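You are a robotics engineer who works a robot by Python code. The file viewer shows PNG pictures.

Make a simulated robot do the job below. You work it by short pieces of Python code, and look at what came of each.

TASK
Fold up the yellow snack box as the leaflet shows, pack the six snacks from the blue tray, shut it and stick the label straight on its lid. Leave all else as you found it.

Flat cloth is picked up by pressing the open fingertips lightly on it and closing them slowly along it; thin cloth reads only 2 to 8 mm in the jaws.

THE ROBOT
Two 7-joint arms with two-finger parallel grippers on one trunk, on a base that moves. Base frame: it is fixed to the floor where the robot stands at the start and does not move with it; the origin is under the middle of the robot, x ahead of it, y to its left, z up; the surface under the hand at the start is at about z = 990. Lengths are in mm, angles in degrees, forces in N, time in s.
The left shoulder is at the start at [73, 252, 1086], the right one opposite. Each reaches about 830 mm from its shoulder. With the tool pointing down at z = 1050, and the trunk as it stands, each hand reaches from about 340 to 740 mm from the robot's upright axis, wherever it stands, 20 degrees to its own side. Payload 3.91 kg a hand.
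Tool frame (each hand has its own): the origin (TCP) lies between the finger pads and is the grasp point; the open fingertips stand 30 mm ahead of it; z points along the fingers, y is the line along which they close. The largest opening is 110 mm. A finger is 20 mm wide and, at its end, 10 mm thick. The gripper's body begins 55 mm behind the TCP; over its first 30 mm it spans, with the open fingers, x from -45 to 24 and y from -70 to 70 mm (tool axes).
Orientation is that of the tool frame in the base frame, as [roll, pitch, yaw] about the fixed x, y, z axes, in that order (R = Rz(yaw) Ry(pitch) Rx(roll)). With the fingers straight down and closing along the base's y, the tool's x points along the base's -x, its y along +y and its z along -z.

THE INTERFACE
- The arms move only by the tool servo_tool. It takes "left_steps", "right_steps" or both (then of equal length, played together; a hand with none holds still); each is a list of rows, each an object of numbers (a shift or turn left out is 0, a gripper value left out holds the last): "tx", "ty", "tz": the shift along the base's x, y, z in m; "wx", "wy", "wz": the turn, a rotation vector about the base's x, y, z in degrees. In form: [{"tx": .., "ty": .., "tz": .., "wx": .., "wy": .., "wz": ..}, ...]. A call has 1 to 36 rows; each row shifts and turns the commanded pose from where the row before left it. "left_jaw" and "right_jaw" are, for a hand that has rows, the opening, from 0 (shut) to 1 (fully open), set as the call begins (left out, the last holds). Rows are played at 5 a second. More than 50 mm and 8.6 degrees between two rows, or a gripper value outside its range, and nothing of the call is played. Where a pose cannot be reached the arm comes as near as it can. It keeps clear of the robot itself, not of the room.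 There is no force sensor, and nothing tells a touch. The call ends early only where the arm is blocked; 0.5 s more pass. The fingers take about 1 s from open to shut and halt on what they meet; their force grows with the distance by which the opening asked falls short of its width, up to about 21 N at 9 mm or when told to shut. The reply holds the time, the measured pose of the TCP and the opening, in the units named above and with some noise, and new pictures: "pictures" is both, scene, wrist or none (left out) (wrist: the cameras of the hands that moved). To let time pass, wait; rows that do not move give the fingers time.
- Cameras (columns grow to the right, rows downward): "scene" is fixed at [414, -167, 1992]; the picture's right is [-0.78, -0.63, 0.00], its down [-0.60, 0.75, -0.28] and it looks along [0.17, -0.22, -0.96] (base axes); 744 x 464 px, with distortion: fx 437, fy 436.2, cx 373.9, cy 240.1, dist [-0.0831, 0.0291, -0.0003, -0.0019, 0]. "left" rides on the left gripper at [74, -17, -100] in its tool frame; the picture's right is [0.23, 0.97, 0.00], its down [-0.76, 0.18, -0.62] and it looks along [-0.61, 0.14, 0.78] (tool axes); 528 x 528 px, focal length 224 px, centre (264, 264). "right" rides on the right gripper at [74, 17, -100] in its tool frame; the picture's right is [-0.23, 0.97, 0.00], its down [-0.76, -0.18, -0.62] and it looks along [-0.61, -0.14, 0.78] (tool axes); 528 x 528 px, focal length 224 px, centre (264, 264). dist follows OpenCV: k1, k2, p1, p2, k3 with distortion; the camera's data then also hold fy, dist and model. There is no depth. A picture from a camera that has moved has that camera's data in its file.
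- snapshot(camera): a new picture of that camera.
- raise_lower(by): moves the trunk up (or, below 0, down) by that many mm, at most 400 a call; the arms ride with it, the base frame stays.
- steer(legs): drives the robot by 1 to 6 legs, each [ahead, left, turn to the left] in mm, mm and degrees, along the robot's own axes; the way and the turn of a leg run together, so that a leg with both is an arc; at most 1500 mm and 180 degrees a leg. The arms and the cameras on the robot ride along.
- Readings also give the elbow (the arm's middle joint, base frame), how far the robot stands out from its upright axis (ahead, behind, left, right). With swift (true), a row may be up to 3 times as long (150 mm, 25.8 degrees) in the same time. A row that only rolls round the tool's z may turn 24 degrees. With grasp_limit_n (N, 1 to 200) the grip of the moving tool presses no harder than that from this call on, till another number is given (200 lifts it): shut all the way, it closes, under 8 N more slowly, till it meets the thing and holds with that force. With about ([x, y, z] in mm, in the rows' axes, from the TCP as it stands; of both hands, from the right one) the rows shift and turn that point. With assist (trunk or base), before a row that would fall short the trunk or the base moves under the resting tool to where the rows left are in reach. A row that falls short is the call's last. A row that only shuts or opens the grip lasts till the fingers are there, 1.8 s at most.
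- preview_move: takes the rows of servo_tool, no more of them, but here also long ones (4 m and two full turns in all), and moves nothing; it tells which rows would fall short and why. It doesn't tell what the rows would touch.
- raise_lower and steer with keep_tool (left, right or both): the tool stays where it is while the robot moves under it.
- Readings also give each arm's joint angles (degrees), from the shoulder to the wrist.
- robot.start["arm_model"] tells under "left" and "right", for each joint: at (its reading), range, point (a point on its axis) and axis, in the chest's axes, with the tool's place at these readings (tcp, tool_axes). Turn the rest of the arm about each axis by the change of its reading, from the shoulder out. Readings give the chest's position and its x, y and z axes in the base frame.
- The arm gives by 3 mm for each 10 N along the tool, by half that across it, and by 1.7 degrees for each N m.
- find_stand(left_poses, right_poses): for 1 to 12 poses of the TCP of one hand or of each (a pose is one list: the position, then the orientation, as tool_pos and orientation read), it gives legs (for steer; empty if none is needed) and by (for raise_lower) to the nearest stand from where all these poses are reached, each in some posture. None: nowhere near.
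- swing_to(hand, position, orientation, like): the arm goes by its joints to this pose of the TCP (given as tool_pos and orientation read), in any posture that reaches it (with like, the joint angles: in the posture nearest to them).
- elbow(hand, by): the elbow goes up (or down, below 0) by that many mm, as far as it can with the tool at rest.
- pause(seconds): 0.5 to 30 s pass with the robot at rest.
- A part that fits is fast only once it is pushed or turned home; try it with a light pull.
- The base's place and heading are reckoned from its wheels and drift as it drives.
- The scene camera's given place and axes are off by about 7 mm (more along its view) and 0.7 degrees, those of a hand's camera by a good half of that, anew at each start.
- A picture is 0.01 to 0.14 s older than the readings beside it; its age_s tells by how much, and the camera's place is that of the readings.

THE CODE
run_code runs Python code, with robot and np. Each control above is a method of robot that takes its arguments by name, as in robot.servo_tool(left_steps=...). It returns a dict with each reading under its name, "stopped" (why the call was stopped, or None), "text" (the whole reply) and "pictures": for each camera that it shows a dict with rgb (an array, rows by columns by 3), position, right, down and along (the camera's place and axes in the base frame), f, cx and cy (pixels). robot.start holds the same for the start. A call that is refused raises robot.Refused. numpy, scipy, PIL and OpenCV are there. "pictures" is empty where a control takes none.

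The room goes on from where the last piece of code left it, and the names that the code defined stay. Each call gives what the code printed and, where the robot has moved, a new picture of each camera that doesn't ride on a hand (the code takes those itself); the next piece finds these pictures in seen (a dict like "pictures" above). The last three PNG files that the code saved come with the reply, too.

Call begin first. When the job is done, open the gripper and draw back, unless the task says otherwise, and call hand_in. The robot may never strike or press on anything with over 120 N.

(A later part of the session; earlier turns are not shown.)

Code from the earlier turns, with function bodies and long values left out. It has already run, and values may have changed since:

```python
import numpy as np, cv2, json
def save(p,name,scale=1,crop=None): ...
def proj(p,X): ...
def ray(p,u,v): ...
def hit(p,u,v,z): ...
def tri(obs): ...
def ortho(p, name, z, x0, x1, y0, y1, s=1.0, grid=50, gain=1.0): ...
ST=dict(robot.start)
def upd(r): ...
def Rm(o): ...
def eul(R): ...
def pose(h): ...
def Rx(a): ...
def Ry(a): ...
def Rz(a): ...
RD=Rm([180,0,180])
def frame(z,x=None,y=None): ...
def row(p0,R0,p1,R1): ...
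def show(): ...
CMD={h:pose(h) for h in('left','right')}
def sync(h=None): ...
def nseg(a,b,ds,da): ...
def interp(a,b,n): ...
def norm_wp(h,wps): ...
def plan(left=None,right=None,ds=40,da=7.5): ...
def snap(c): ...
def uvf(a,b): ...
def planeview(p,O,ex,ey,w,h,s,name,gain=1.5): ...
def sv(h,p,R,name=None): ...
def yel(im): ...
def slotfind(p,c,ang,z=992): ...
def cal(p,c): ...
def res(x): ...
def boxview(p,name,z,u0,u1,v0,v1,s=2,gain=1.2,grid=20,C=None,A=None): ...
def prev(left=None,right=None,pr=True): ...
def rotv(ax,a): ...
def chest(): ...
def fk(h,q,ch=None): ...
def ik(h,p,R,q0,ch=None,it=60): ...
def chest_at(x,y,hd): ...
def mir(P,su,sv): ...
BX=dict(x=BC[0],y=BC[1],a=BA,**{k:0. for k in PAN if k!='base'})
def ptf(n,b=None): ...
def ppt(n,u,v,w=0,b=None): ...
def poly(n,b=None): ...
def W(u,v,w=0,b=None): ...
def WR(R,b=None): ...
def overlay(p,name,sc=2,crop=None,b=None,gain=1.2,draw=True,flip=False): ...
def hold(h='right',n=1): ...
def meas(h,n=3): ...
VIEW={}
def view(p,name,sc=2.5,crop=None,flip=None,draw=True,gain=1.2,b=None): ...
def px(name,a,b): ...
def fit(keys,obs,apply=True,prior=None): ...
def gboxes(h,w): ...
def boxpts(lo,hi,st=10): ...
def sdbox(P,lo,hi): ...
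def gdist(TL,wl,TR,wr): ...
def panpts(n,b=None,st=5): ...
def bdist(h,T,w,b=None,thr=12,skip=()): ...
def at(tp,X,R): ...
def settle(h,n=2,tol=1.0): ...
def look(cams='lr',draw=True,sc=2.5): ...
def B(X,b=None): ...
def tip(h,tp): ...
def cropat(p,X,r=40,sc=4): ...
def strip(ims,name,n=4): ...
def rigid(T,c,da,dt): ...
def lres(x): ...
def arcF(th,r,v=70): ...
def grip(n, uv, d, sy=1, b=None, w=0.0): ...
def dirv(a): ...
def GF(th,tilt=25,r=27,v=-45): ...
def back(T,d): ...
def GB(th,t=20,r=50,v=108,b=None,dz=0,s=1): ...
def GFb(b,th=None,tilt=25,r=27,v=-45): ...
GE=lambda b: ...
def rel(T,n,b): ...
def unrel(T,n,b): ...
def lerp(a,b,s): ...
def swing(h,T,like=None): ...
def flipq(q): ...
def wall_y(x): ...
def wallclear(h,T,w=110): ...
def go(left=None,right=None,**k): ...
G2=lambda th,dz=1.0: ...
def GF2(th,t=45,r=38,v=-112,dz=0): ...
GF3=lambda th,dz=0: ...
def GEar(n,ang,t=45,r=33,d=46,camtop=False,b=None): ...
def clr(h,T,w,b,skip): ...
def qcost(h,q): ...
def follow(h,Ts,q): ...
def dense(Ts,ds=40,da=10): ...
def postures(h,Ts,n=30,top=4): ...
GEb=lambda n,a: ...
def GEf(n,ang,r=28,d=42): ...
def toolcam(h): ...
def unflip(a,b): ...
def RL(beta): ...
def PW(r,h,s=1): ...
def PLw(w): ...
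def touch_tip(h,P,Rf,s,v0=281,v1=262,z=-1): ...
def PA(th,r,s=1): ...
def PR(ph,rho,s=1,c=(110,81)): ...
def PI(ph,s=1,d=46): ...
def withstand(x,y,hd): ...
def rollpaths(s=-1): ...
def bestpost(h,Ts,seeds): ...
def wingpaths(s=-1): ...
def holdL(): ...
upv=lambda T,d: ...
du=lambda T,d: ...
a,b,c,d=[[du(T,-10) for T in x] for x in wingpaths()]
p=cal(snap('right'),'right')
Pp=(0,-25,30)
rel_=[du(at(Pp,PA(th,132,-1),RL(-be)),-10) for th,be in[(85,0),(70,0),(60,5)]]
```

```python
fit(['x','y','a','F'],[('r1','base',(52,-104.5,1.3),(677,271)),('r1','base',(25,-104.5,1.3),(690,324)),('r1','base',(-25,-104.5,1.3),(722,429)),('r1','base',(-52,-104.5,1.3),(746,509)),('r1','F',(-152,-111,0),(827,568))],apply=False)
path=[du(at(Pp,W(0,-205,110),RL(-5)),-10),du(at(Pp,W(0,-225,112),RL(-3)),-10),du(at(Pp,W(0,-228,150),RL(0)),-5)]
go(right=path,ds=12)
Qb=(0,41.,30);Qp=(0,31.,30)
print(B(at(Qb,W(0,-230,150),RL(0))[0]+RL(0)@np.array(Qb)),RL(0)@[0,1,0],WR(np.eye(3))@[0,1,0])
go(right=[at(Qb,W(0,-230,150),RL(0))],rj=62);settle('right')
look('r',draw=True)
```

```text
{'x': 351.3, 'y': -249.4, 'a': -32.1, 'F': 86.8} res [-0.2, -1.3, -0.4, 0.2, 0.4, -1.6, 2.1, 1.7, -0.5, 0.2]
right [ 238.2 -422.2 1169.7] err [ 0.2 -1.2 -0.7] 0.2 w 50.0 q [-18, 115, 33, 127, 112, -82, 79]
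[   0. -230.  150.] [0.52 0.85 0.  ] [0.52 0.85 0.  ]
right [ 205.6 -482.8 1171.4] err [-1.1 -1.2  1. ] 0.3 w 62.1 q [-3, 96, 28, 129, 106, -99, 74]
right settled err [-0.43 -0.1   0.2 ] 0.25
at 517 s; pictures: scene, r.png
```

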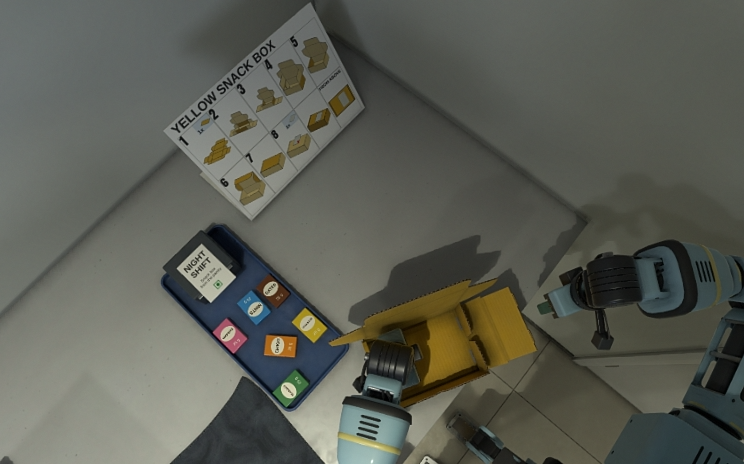

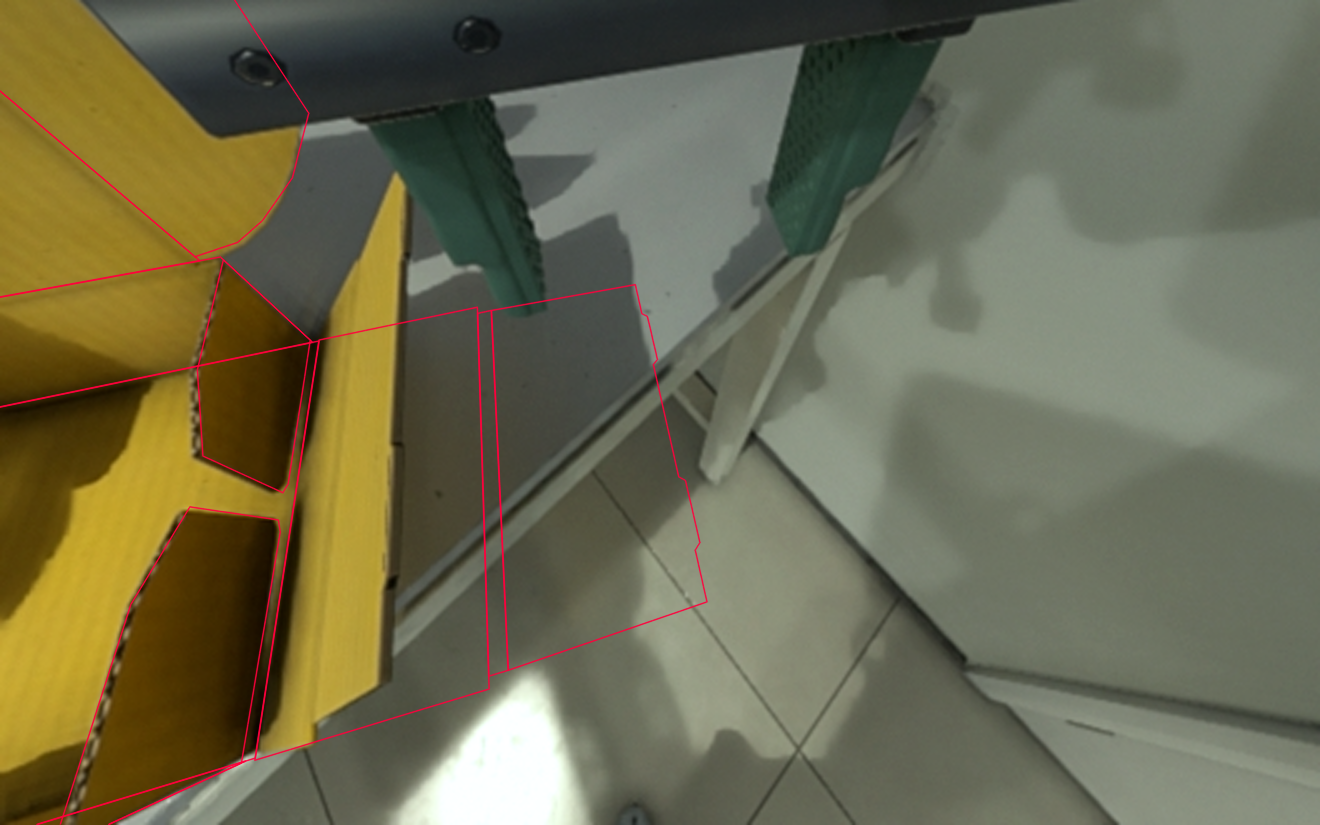

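```python
fit(['Or','Ir'],[('r','Ir',(67.5,-274,1.3),(396,173)),('r','Ir',(-67.5,-274,1.3),(380,683)),('r','Or',(-74.5,-191,1.3),(313,742))])
Xt=B(ppt('Ir',0,-274,-1.3));print(Xt)
BX.update(x=351.3,y=-249.4,a=-32.1)
if Xt[1]>-222:
    seqA=[at(Qb,W(0,-230,100),RL(0)),at(Qb,W(0,-212,100),RL(0))]+[at(Qb,PA(th,137,-1),RL(0)) for th in(50,60,70,80,87,93)]
    if prev(right=seqA): go(right=seqA,ds=12)
BX.update(Or=90,Sr=0,Ir=0)
look('r',draw=True)
```

```text
{'Or': 52.3, 'Ir': 7.8} res [-6.1, 10.5, 0.3, -0.9, -0.3, -1.2]
[   0.   -204.07  133.44]
every row is in reach
right [ 273.6 -375.  1156.7] err [ 0.3 -1.2 -1.8] 0.5 w 62.1 q [-26, 128, 37, 123, 116, -72, 82]
at 522 s; pictures: scene, r.png
```

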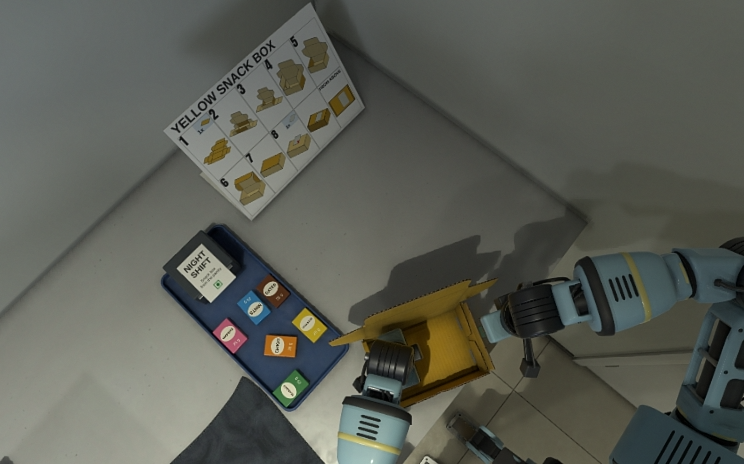

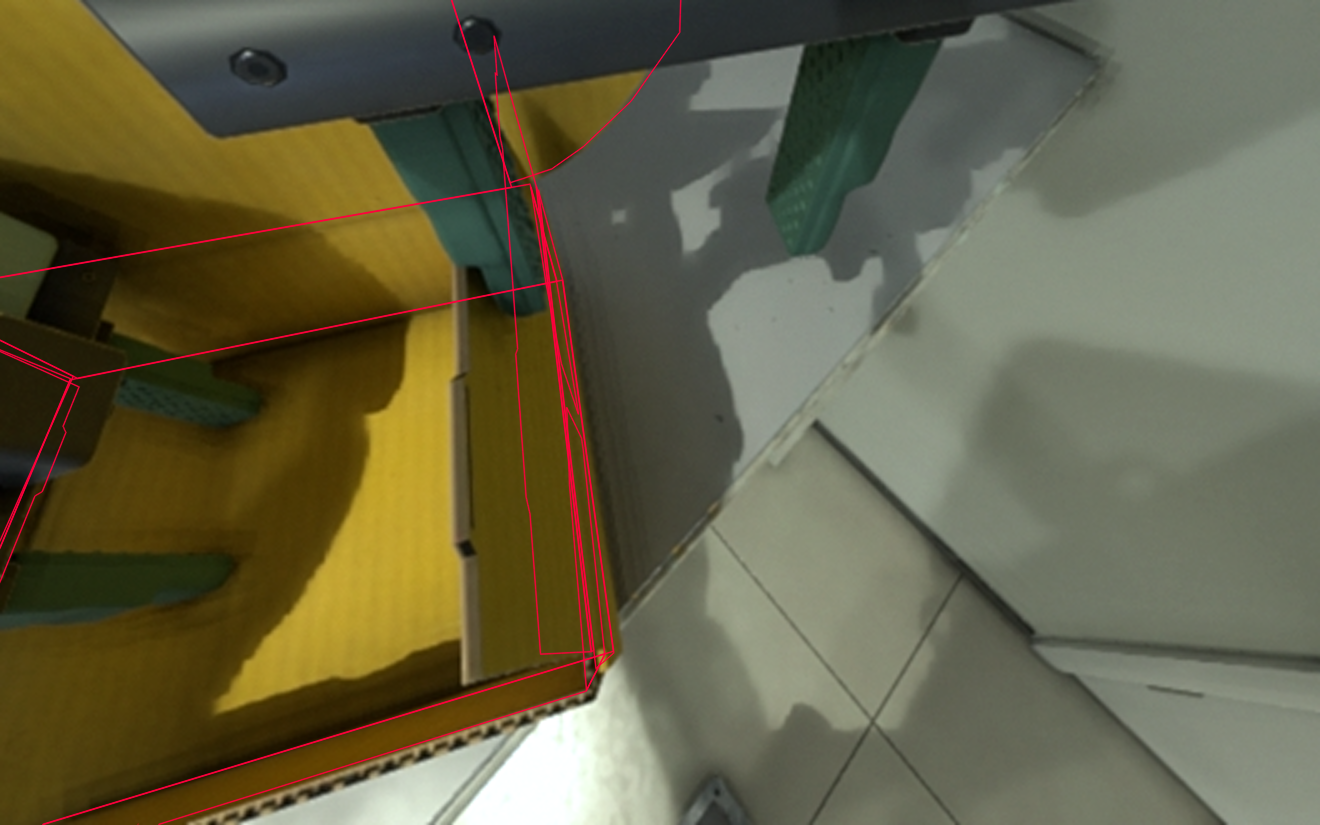

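```python
seqB=[at(Qb,PR(ph,57.5,-1),RL(0)) for ph in(15,25,35,45,55,65,75,85)]
print([gdist(CMD['left'],50,T,62) for T in seqB[-2:]])
go(right=seqB,ds=10)
BX.update(Or=90,Sr=43,Ir=43)
look('r',draw=True)
```

```text
[(61.9, 'box', 'f+'), (59.6, 'box', 'F+')]
right [ 302.7 -329.9 1107.2] err [ 1.2 -1.1  0.8] 0.4 w 62.1 q [-39, 136, 43, 119, 111, -65, 89]
at 525 s; pictures: scene, r.png
```

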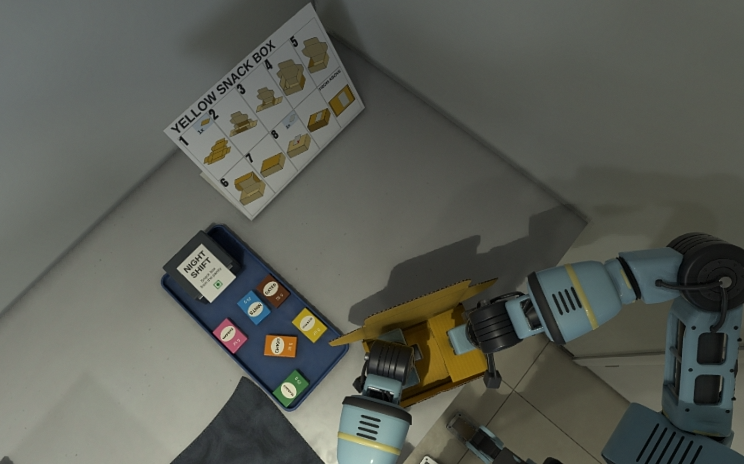

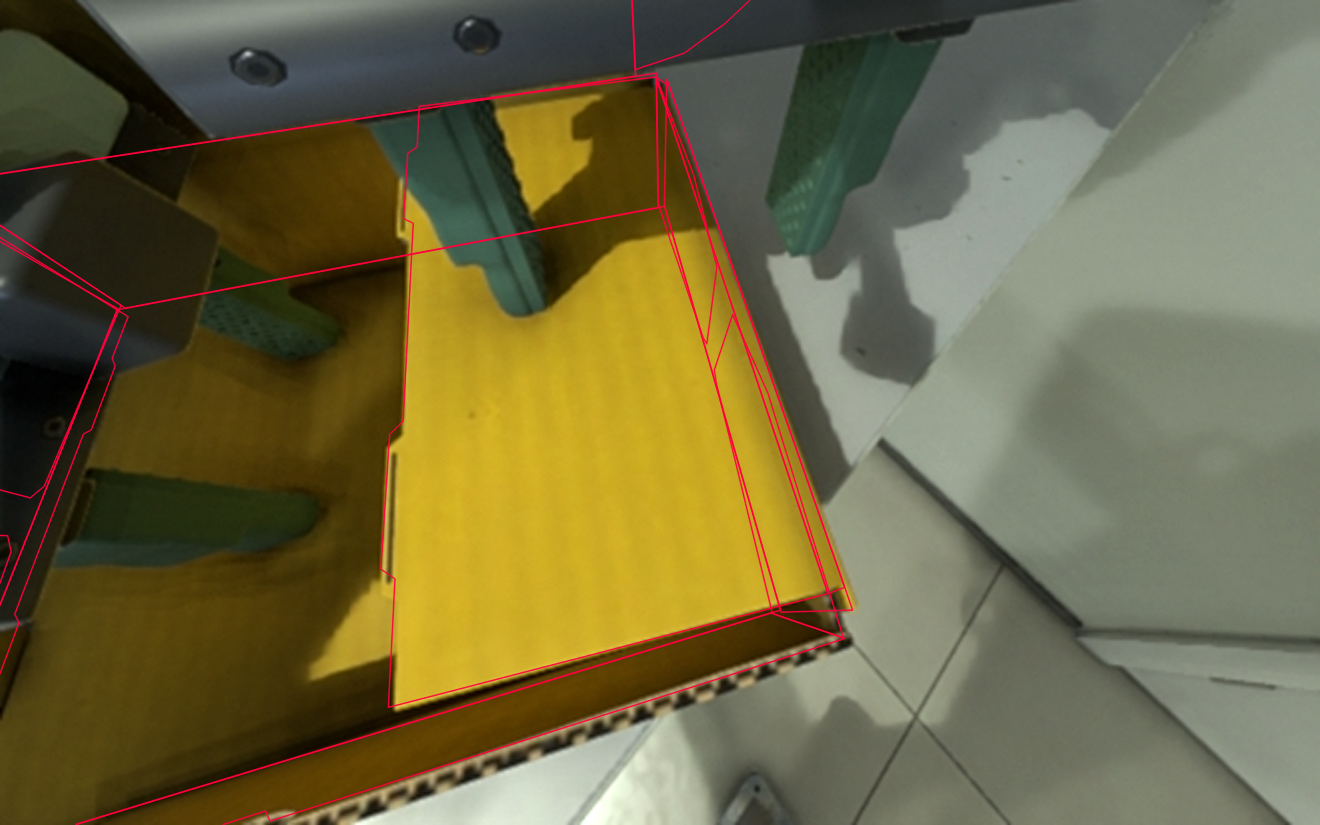

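```python
w=62
for ph in(92,100,108,116,124,132,140,147,155):
    X=PI(ph,-1);w2=121+B(X)[1]
    if w-w2>=3.2: w=w2;go(right=[at((0,w/2,30),X,RL(0))],rj=w,ds=8,quiet=True)
    else: go(right=[at((0,w/2,30),X,RL(0))],ds=8,quiet=True)
    print(ph,round(w,1),ST['right_width'],B(X),pose('right')[0]-CMD['right'][0])
    if ph==116: p=cal(snap('right'),'right');view(p,'r1',draw=False)
BX.update(Or=90,Sr=77,Ir=77)
look('r',draw=True)
```

```text
92 62 61.5 [  0.   -61.94  83.66] [ 0.69 -0.57  0.54]
100 62 62.1 [ -0.   -62.09  76.89] [ 1.17 -1.44 -0.39]
108 57.8 58.6 [ -0.   -63.16  70.23] [ 0.73 -2.6  -0.13]
116 57.8 58.6 [ -0.   -65.11  63.8 ] [-0.23 -1.55 -0.4 ]
124 53.1 53.5 [ -0.   -67.9   57.72] [-0.61 -2.19 -0.42]
132 49.5 49.5 [  0.   -71.48  52.11] [ 0.14 -1.77  1.39]
140 45.2 45.8 [ -0.   -75.78  47.06] [ 0.48 -1.15  1.24]
147 40.9 41.3 [ -0.   -80.06  43.17] [ 1.92 -1.24 -0.17]
155 35.5 35.9 [ -0.   -85.46  39.42] [ 0.86 -1.75  1.58]
at 531 s; pictures: scene, r1.png, r.png
```

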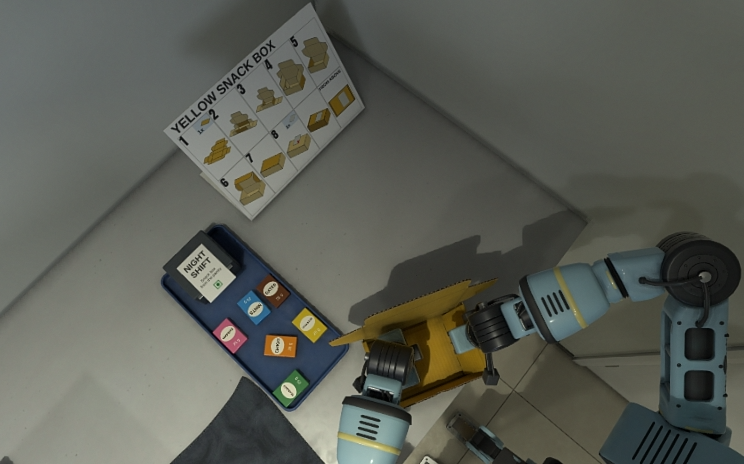

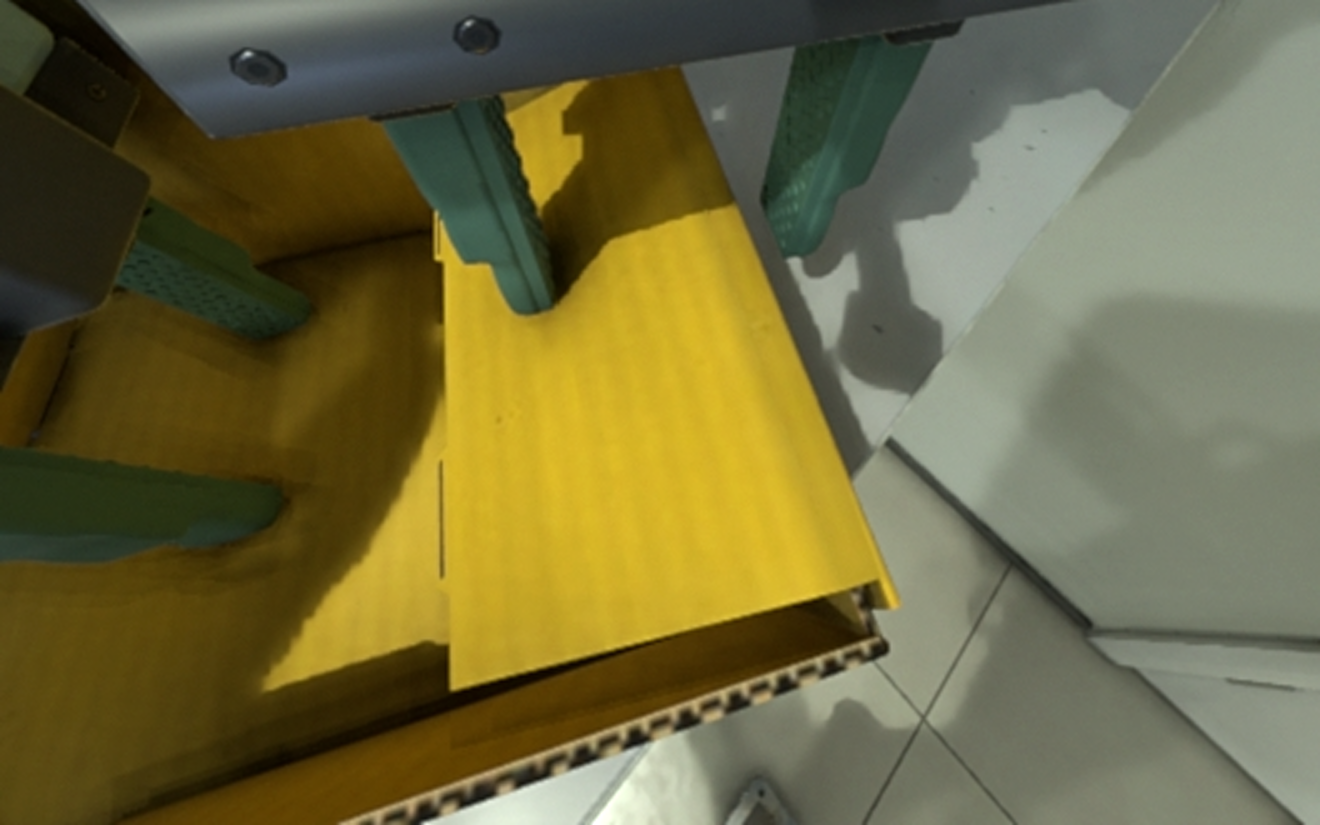

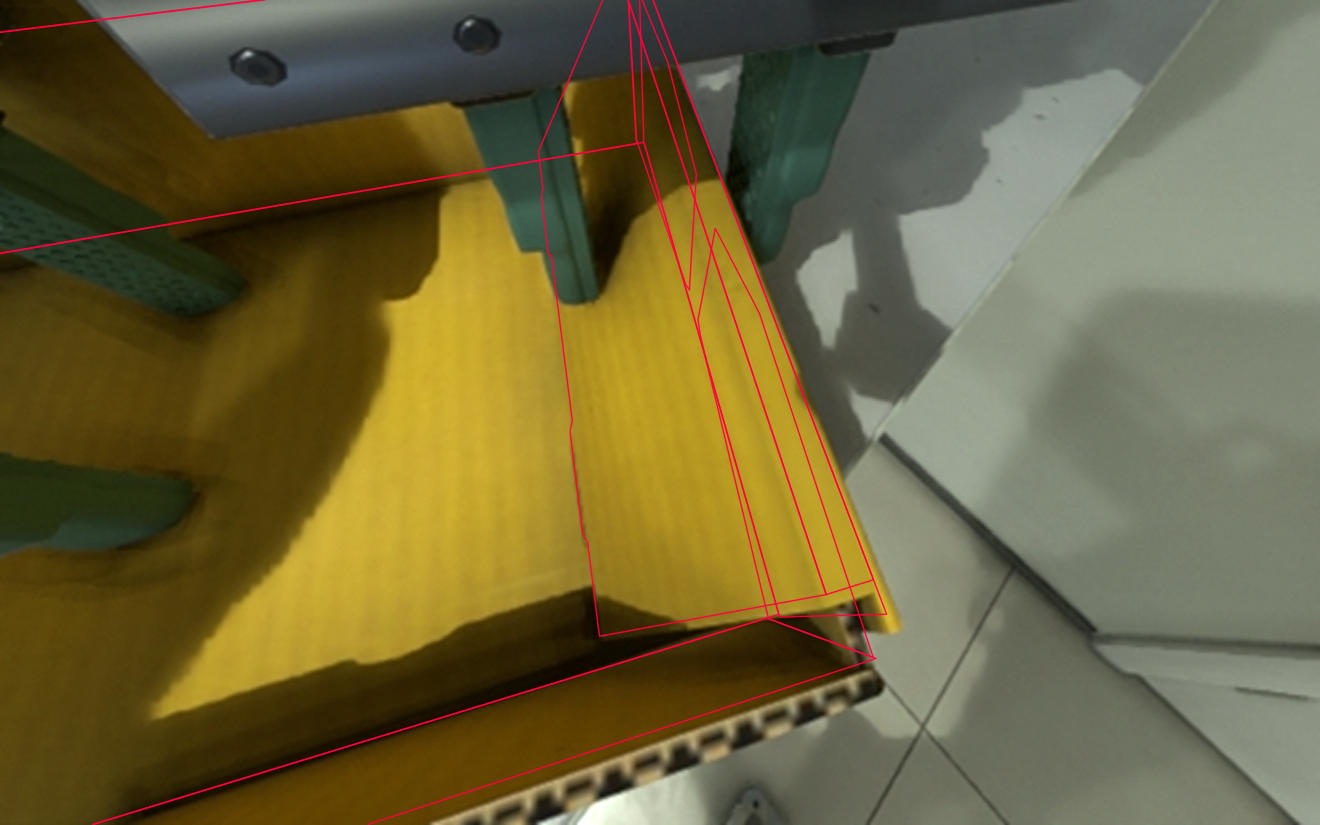

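```python
X=PI(154,-1,62);w=120+B(X)[1];print(B(X),w)
go(right=[at((0,w/2,30),X,RL(0))],rj=w,ds=6)
h0=B(X)[2]
for w,dh in((36,1.5),(30,3),(24,4),(18,4.5),(13,4.5)):
    go(right=[at((0,-w/2,30),W(0,-115.5,h0-dh),RL(0))],rj=w,ds=6,quiet=True);hold('right',1)
    print(w,ST['right_width'],pose('right')[0]-CMD['right'][0])
look('r',draw=False)
```

```text
[ -0.   -77.74  25.46] 42.25791321923835
right [ 299.8 -334.3 1045.2] err [ 1.  -1.1 -0.7] 0.6 w 42.0 q [-45, 137, 39, 120, 104, -58, 93]
36 36.7 [ 1.91 -0.21 -1.56]
30 31.1 [ 1.41 -0.66 -1.16]
24 26.8 [ 0.7   1.98 -0.36]
18 24.0 [2.19 0.72 2.24]
13 20.1 [2.22 1.64 1.54]
at 537 s; pictures: scene, r.png
```

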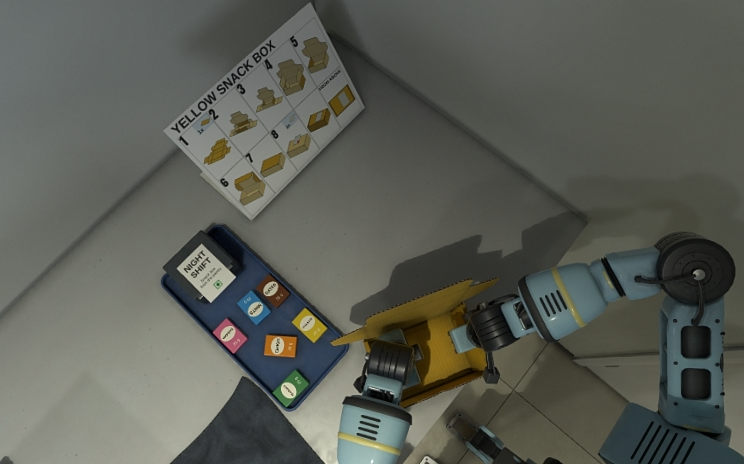

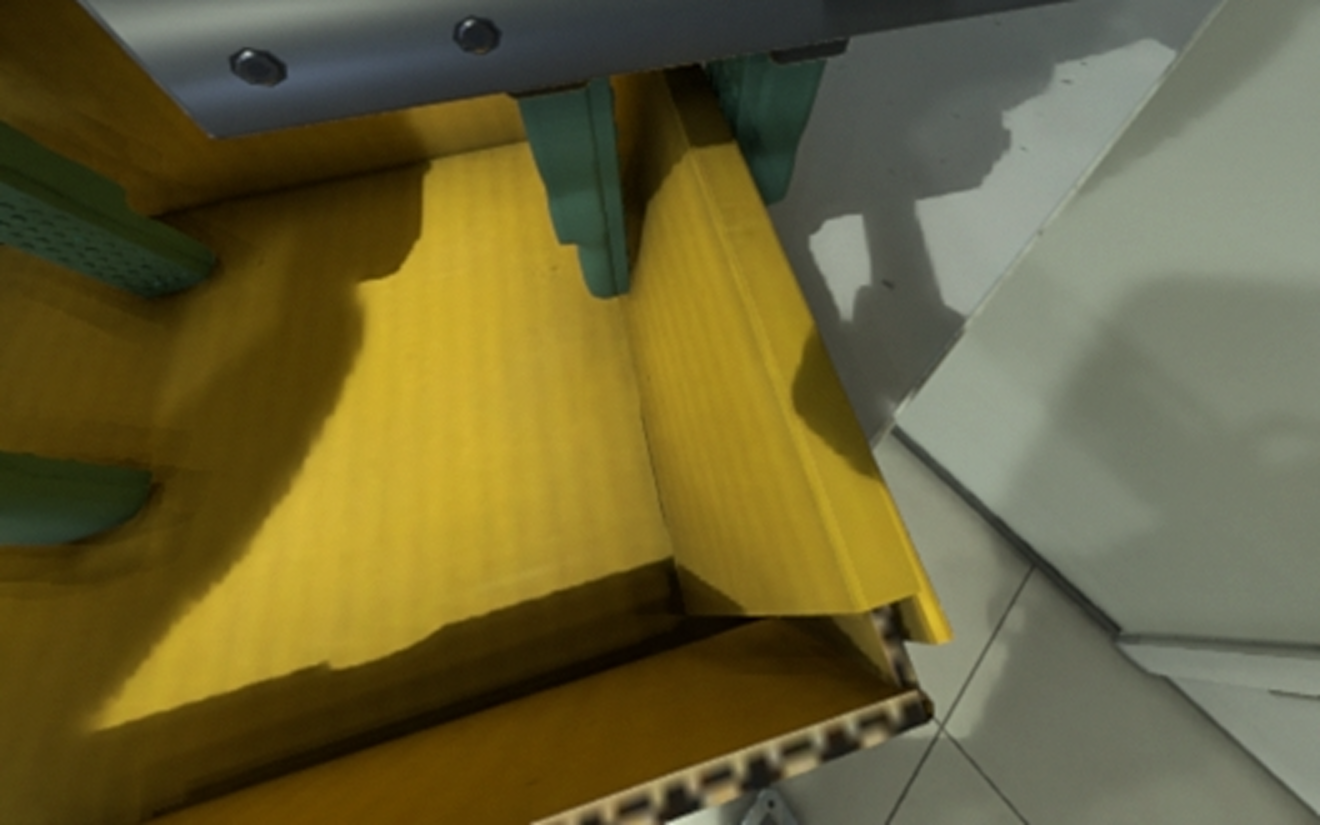

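```python
sync('right')
X=tip('right',(0,-ST['right_width']/2,28));print(B(X))
for i,be in enumerate((1.5,3,4.5,6,3,1.5,0,2,4,2,0,-2,0,2,0)):
    w=ST['right_width']
    go(right=at((0,-w/2,28),X,RL(-be)),da=2,quiet=True,rj=0 if i==0 else None)
    hold('right',1);print(be,ST['right_width'],pose('right')[0]-CMD['right'][0])
    if be==0 and ST['right_width']<9.4: break
look('r',draw=False)
p=VIEW['r'][0];view(p,'r2',sc=5,crop=(130,60,330,260),draw=False,gain=1.5)
```

```text
[   1.19 -115.94   24.31]
1.5 19.4 [-1.05 -1.24  0.83]
3 16.0 [-0.47 -1.01 -0.08]
4.5 12.2 [-0.27 -0.24  0.85]
6 12.2 [0.93 1.59 0.9 ]
3 11.9 [0.14 0.73 1.11]
1.5 12.0 [ 0.63 -0.07 -0.46]
0 10.1 [ 0.11 -0.93 -0.31]
2 9.1 [ 0.74  0.   -0.17]
4 9.2 [0.23 0.66 0.84]
2 9.2 [-0.32 -0.21  0.94]
0 9.2 [-0.54 -1.24  0.99]
at 547 s; pictures: scene, r.png, r2.png
```

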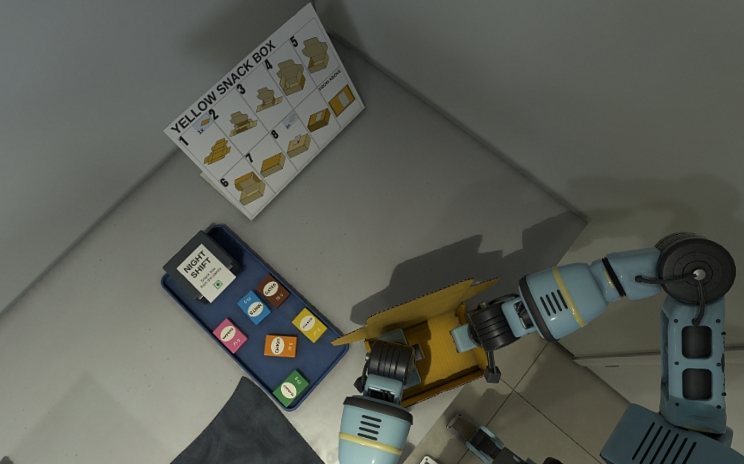

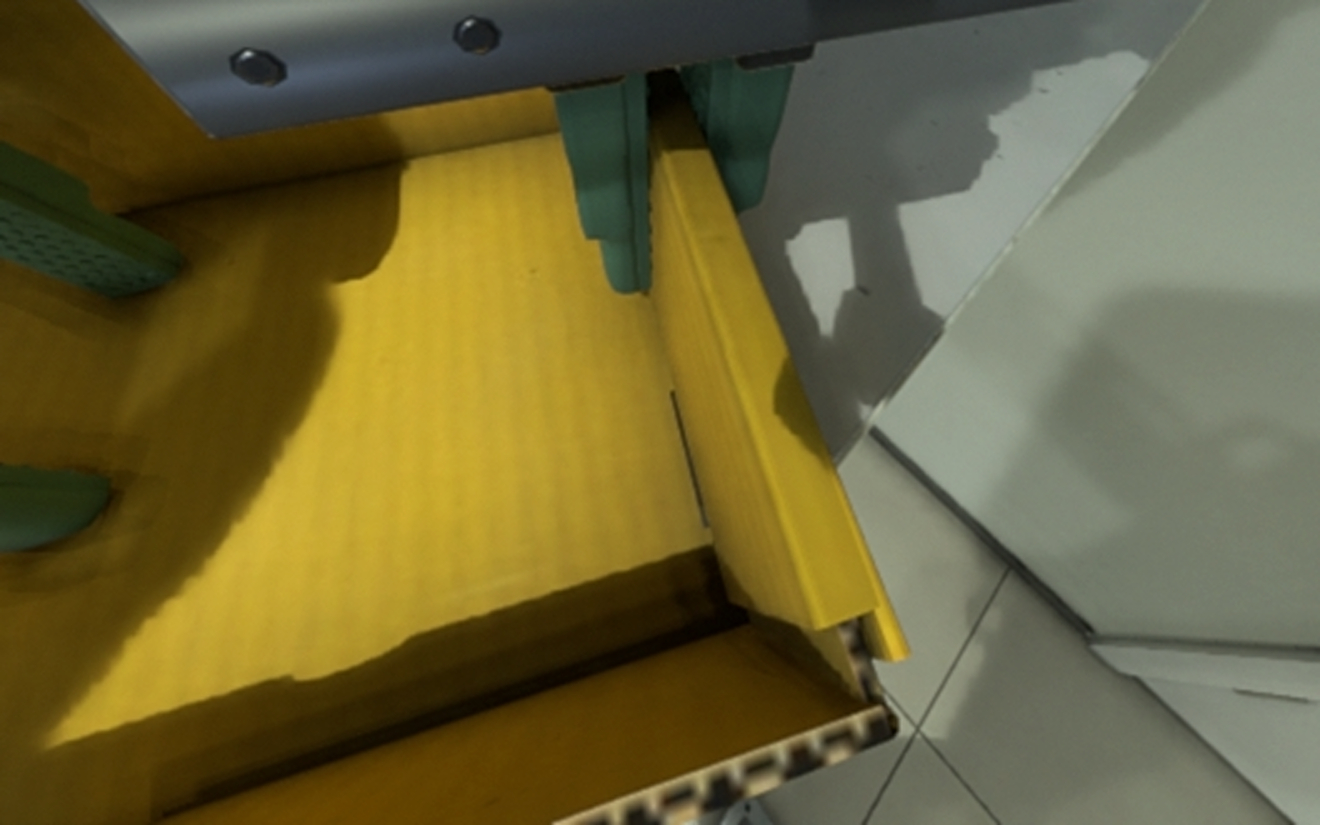

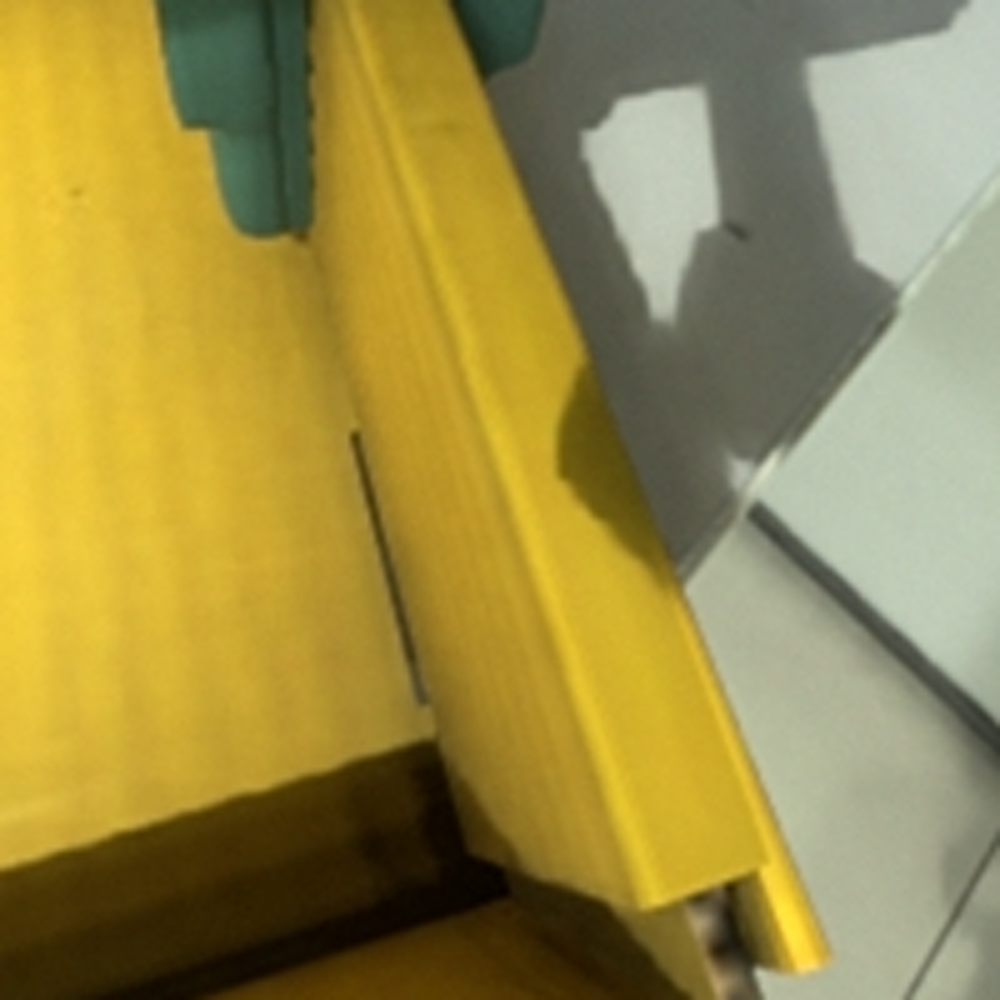

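```python
sync('right')
Po=(0,-ST['right_width']/2,28);X=tip('right',Po);print(B(X))
for be,dz in((-1.5,-3),(-3,-6),(0,-6),(0,-1)):
    go(right=at(Po,X+[0,0,dz],RL(-be)),da=2,ds=2,quiet=True)
    hold('right',1);print(be,ST['right_width'],pose('right')[0]-CMD['right'][0])
go(rj=16);hold('right',3)
p=cal(snap('right'),'right');view(p,'r1',sc=5,crop=(130,60,330,260),draw=False,gain=1.5)
go(rj=30);hold('right',3)
p=cal(snap('right'),'right');view(p,'r2',sc=5,crop=(130,60,330,260),draw=False,gain=1.5)
```

```text
[   1.41 -117.53   25.34]
-1.5 9.3 [-0.17 -0.2   3.09]
-3 9.8 [-0.56 -0.72  6.04]
0 9.1 [0.32 0.92 4.46]
0 9.1 [ 0.22  0.82 -0.54]
right [ 291.  -347.7 1037.9] err [-1.5 -1.9 -4.8] 1.1 w 16.1 q [-46, 135, 37, 121, 102, -58, 93]
right [ 292.1 -345.9 1038.8] err [-0.4 -0.1 -3.9] 1.0 w 30.1 q [-46, 135, 38, 121, 102, -58, 92]
at 554 s; pictures: scene, r1.png, r2.png
```

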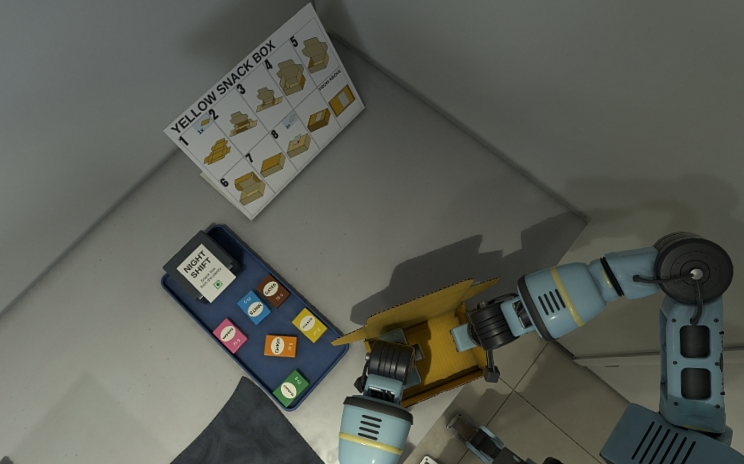

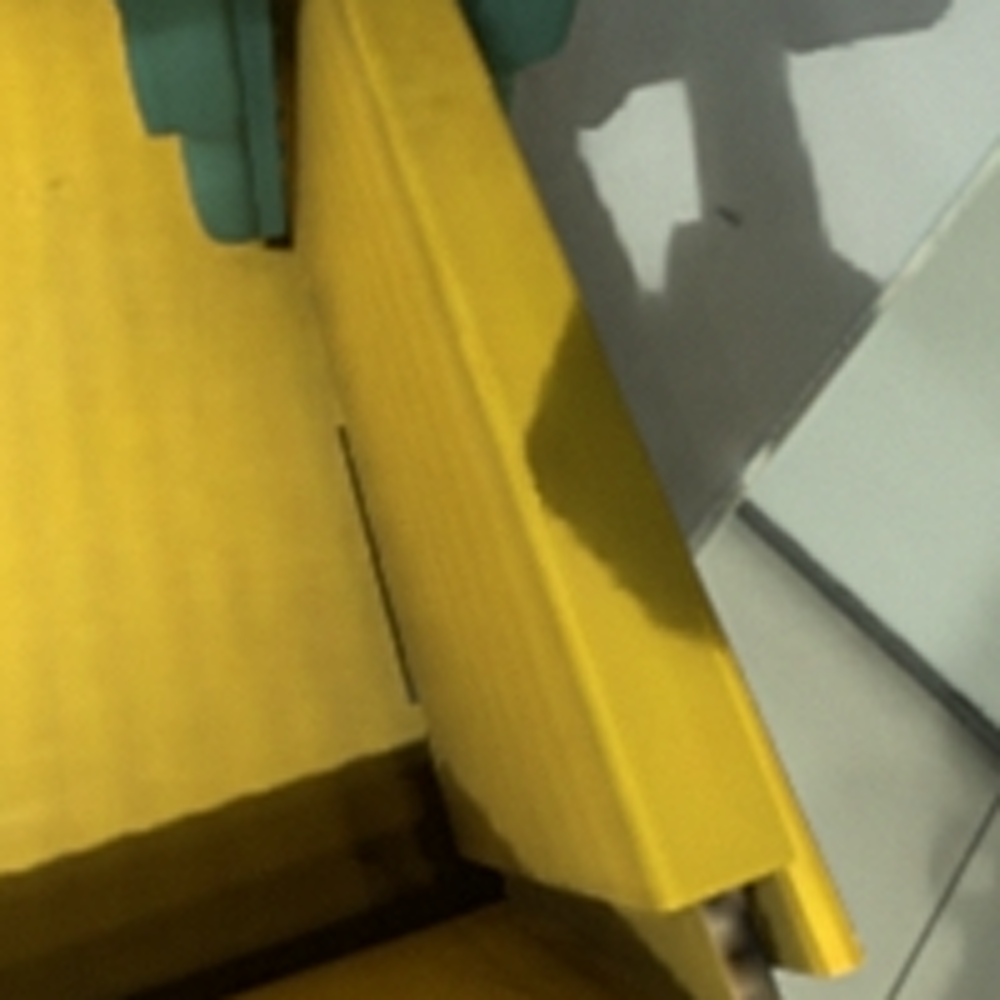

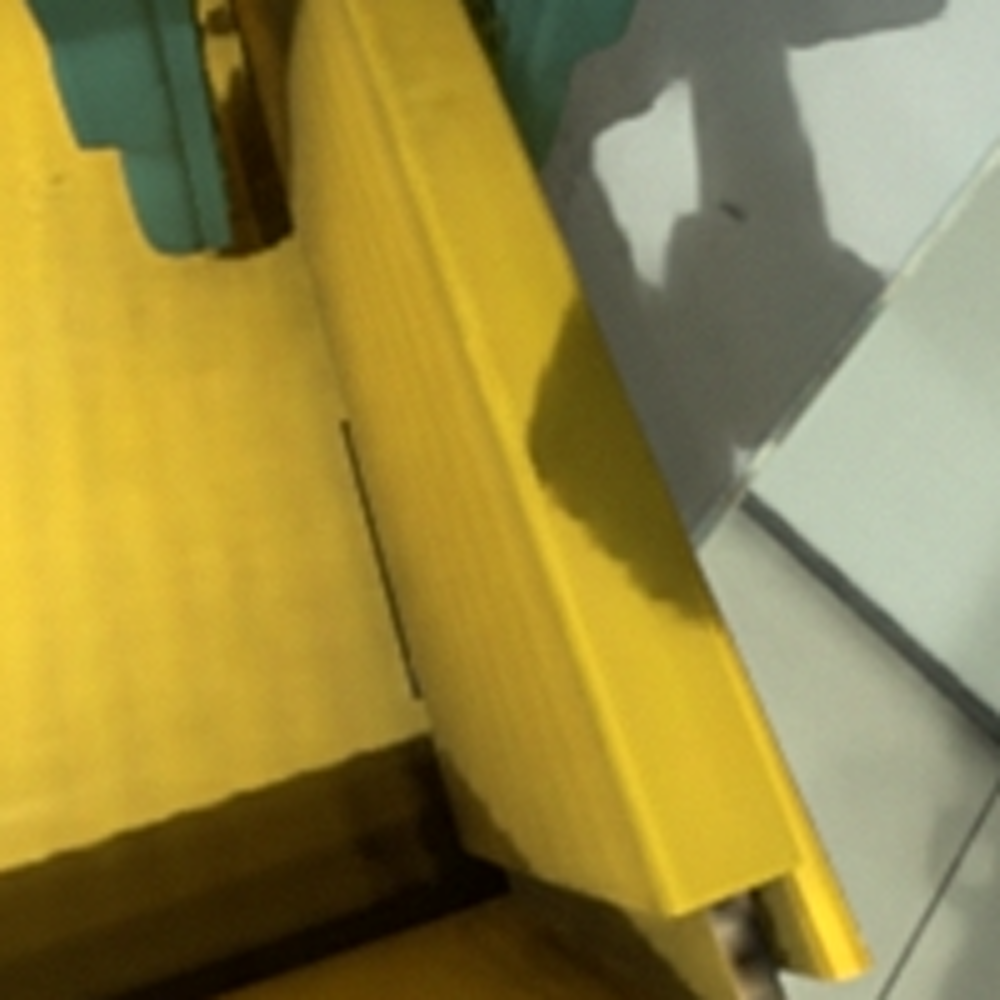

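```python
BX.update(Or=90,Sr=90,Ir=90)
sync('right');sync('left')
go(right=[upv(CMD['right'],90)],ds=20)
go(left=[du(upv(CMD['left'],30),-5),du(upv(CMD['left'],125),-20)],ds=20)
settle('left');settle('right')
look('lrs')
```

```text
right [ 291.4 -347.3 1128.3] err [-0.7 -1.3 -0.3] 0.0 w 30.1 q [-35, 133, 41, 120, 114, -69, 87]
left [ 360.4 -206.8 1144.6] err [ 0.9  3.7 -4.2] 0.4 w 50.2 q [110, -6, -95, 65, 113, -82, -52]
left settled err [-0.26 -0.33  1.6 ] 0.42
right settled err [ 0.4 -0.1  0.7] 0.1
at 560 s; pictures: scene, l.png, r.png, s.png
```

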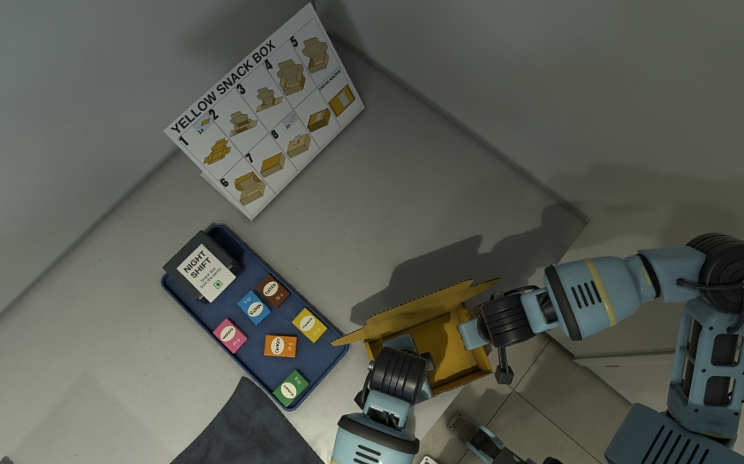

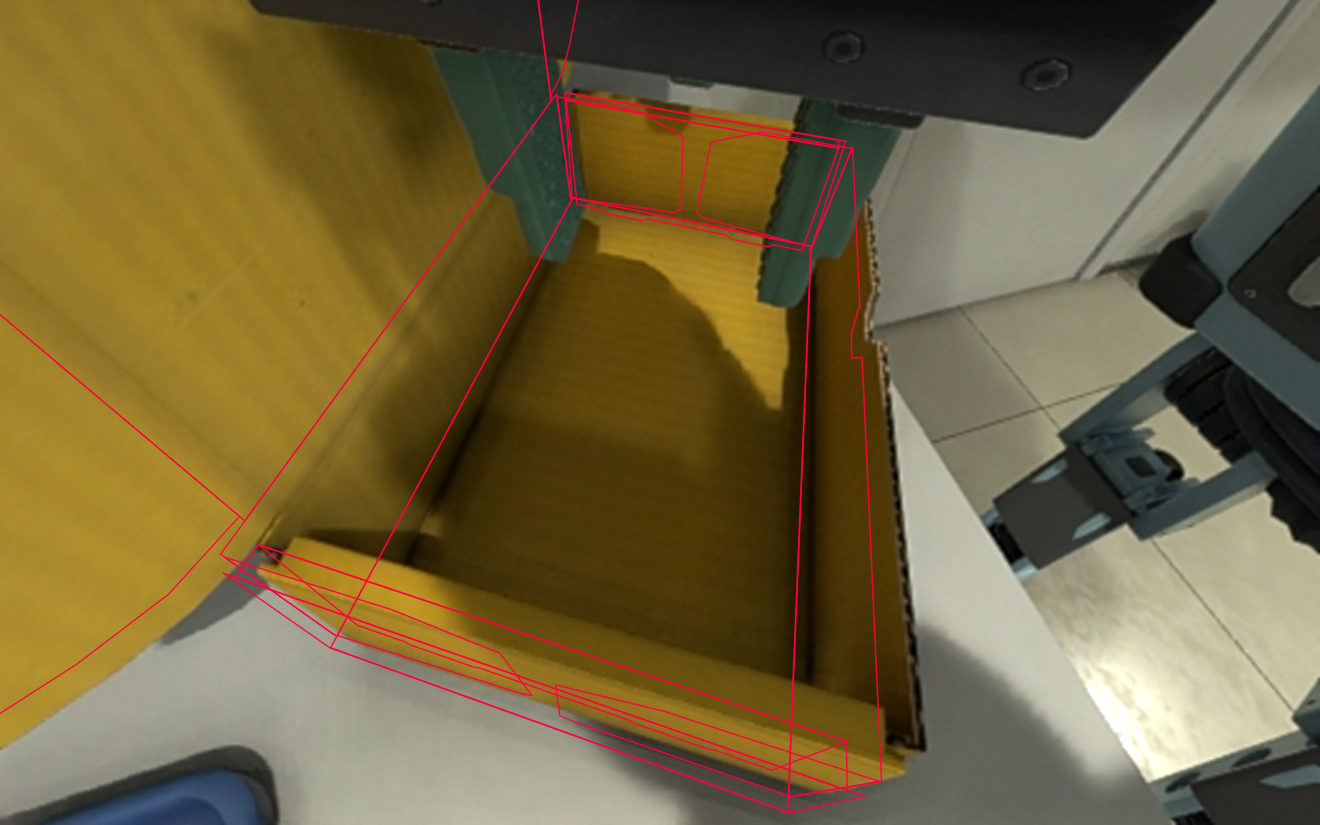

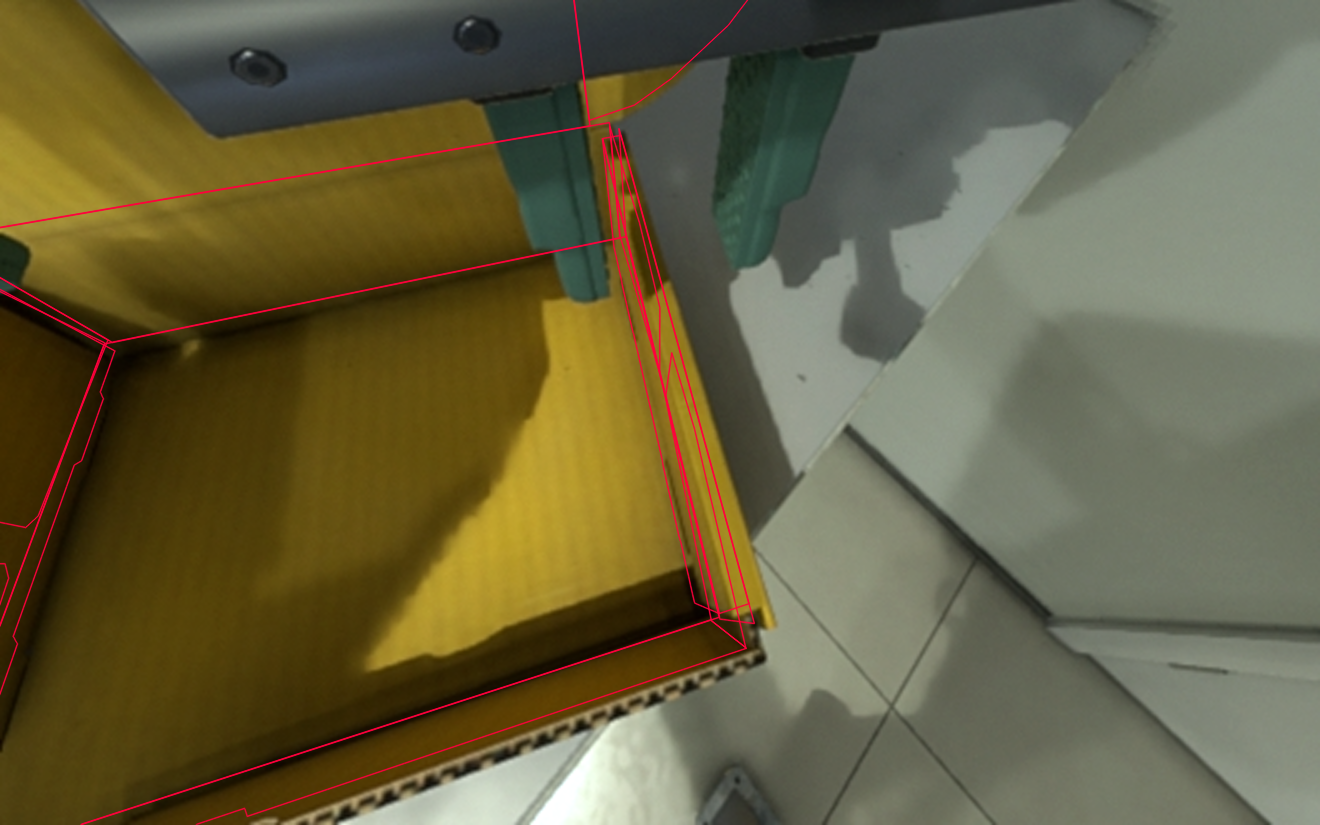

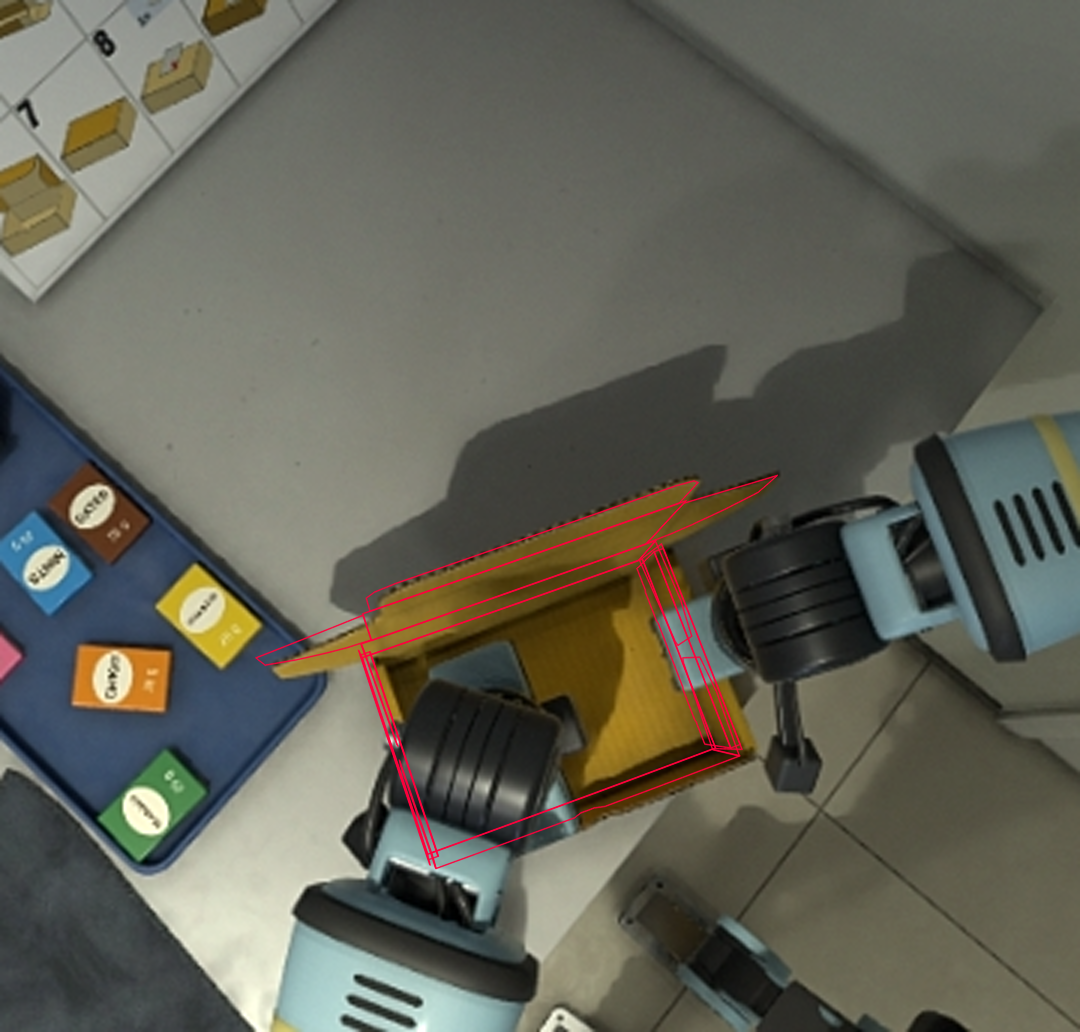

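```python
view(VIEW['l'][0],'l1',sc=2,crop=(0,0,528,528),draw=False)
view(VIEW['r'][0],'r1',sc=2,crop=(0,0,528,528),draw=False)
print(robot.start['text'])
for h,Ps in(('right',[(710,-12),(703,-150),(585,-145)]),('left',[(710,-12),(703,-150)])):
    r=robot.find_stand(**{h+'_poses':[[x,y,1022]+eul(RD).tolist() for x,y in Ps]});print(h,r['text'])
```

```text
clock: 0.0
left_tool_pos: [431.2, -35.4, 1228.6]
left_orientation: [180.0, 0.0, -179.9]
left_width: 110.1
left_joint angles: [154.1, 0.4, -74.3, 67.2, 117.5, -115.2, 77.8]
left_elbow: [345.0, 226.7, 1275.4]
right_tool_pos: [270.6, -418.5, 1130.9]
right_orientation: [-180.0, 0.0, 180.0]
right_width: 110.0
right_joint angles: [63.1, 137.0, -11.4, 125.1, 137.9, -88.8, 15.9]
right_elbow: [-29.2, -484.5, 1305.8]
trunk travel left (down, up): [-350.0, 164.0]
robot x, y, heading: [1.0, 1.7, 0.2]
stands out: [475.0, 306.0, 313.0, 559.0]
chest position: [54.7, -0.5, 1096.0]
chest axes: [[0.8595, 0.0, -0.5112], [0.0, 1.0, 0.0], [0.5112, 0.0, 0.8595]]
right legs: [[150.0, 225.0, 0.0], [0.0, 0.0, 15.0]]
by: -100.0
left legs: [[150.0, -150.0, 0.0], [0.0, 0.0, -30.0]]
by: 0.0
at 560 s; pictures: scene, l1.png, r1.png
```

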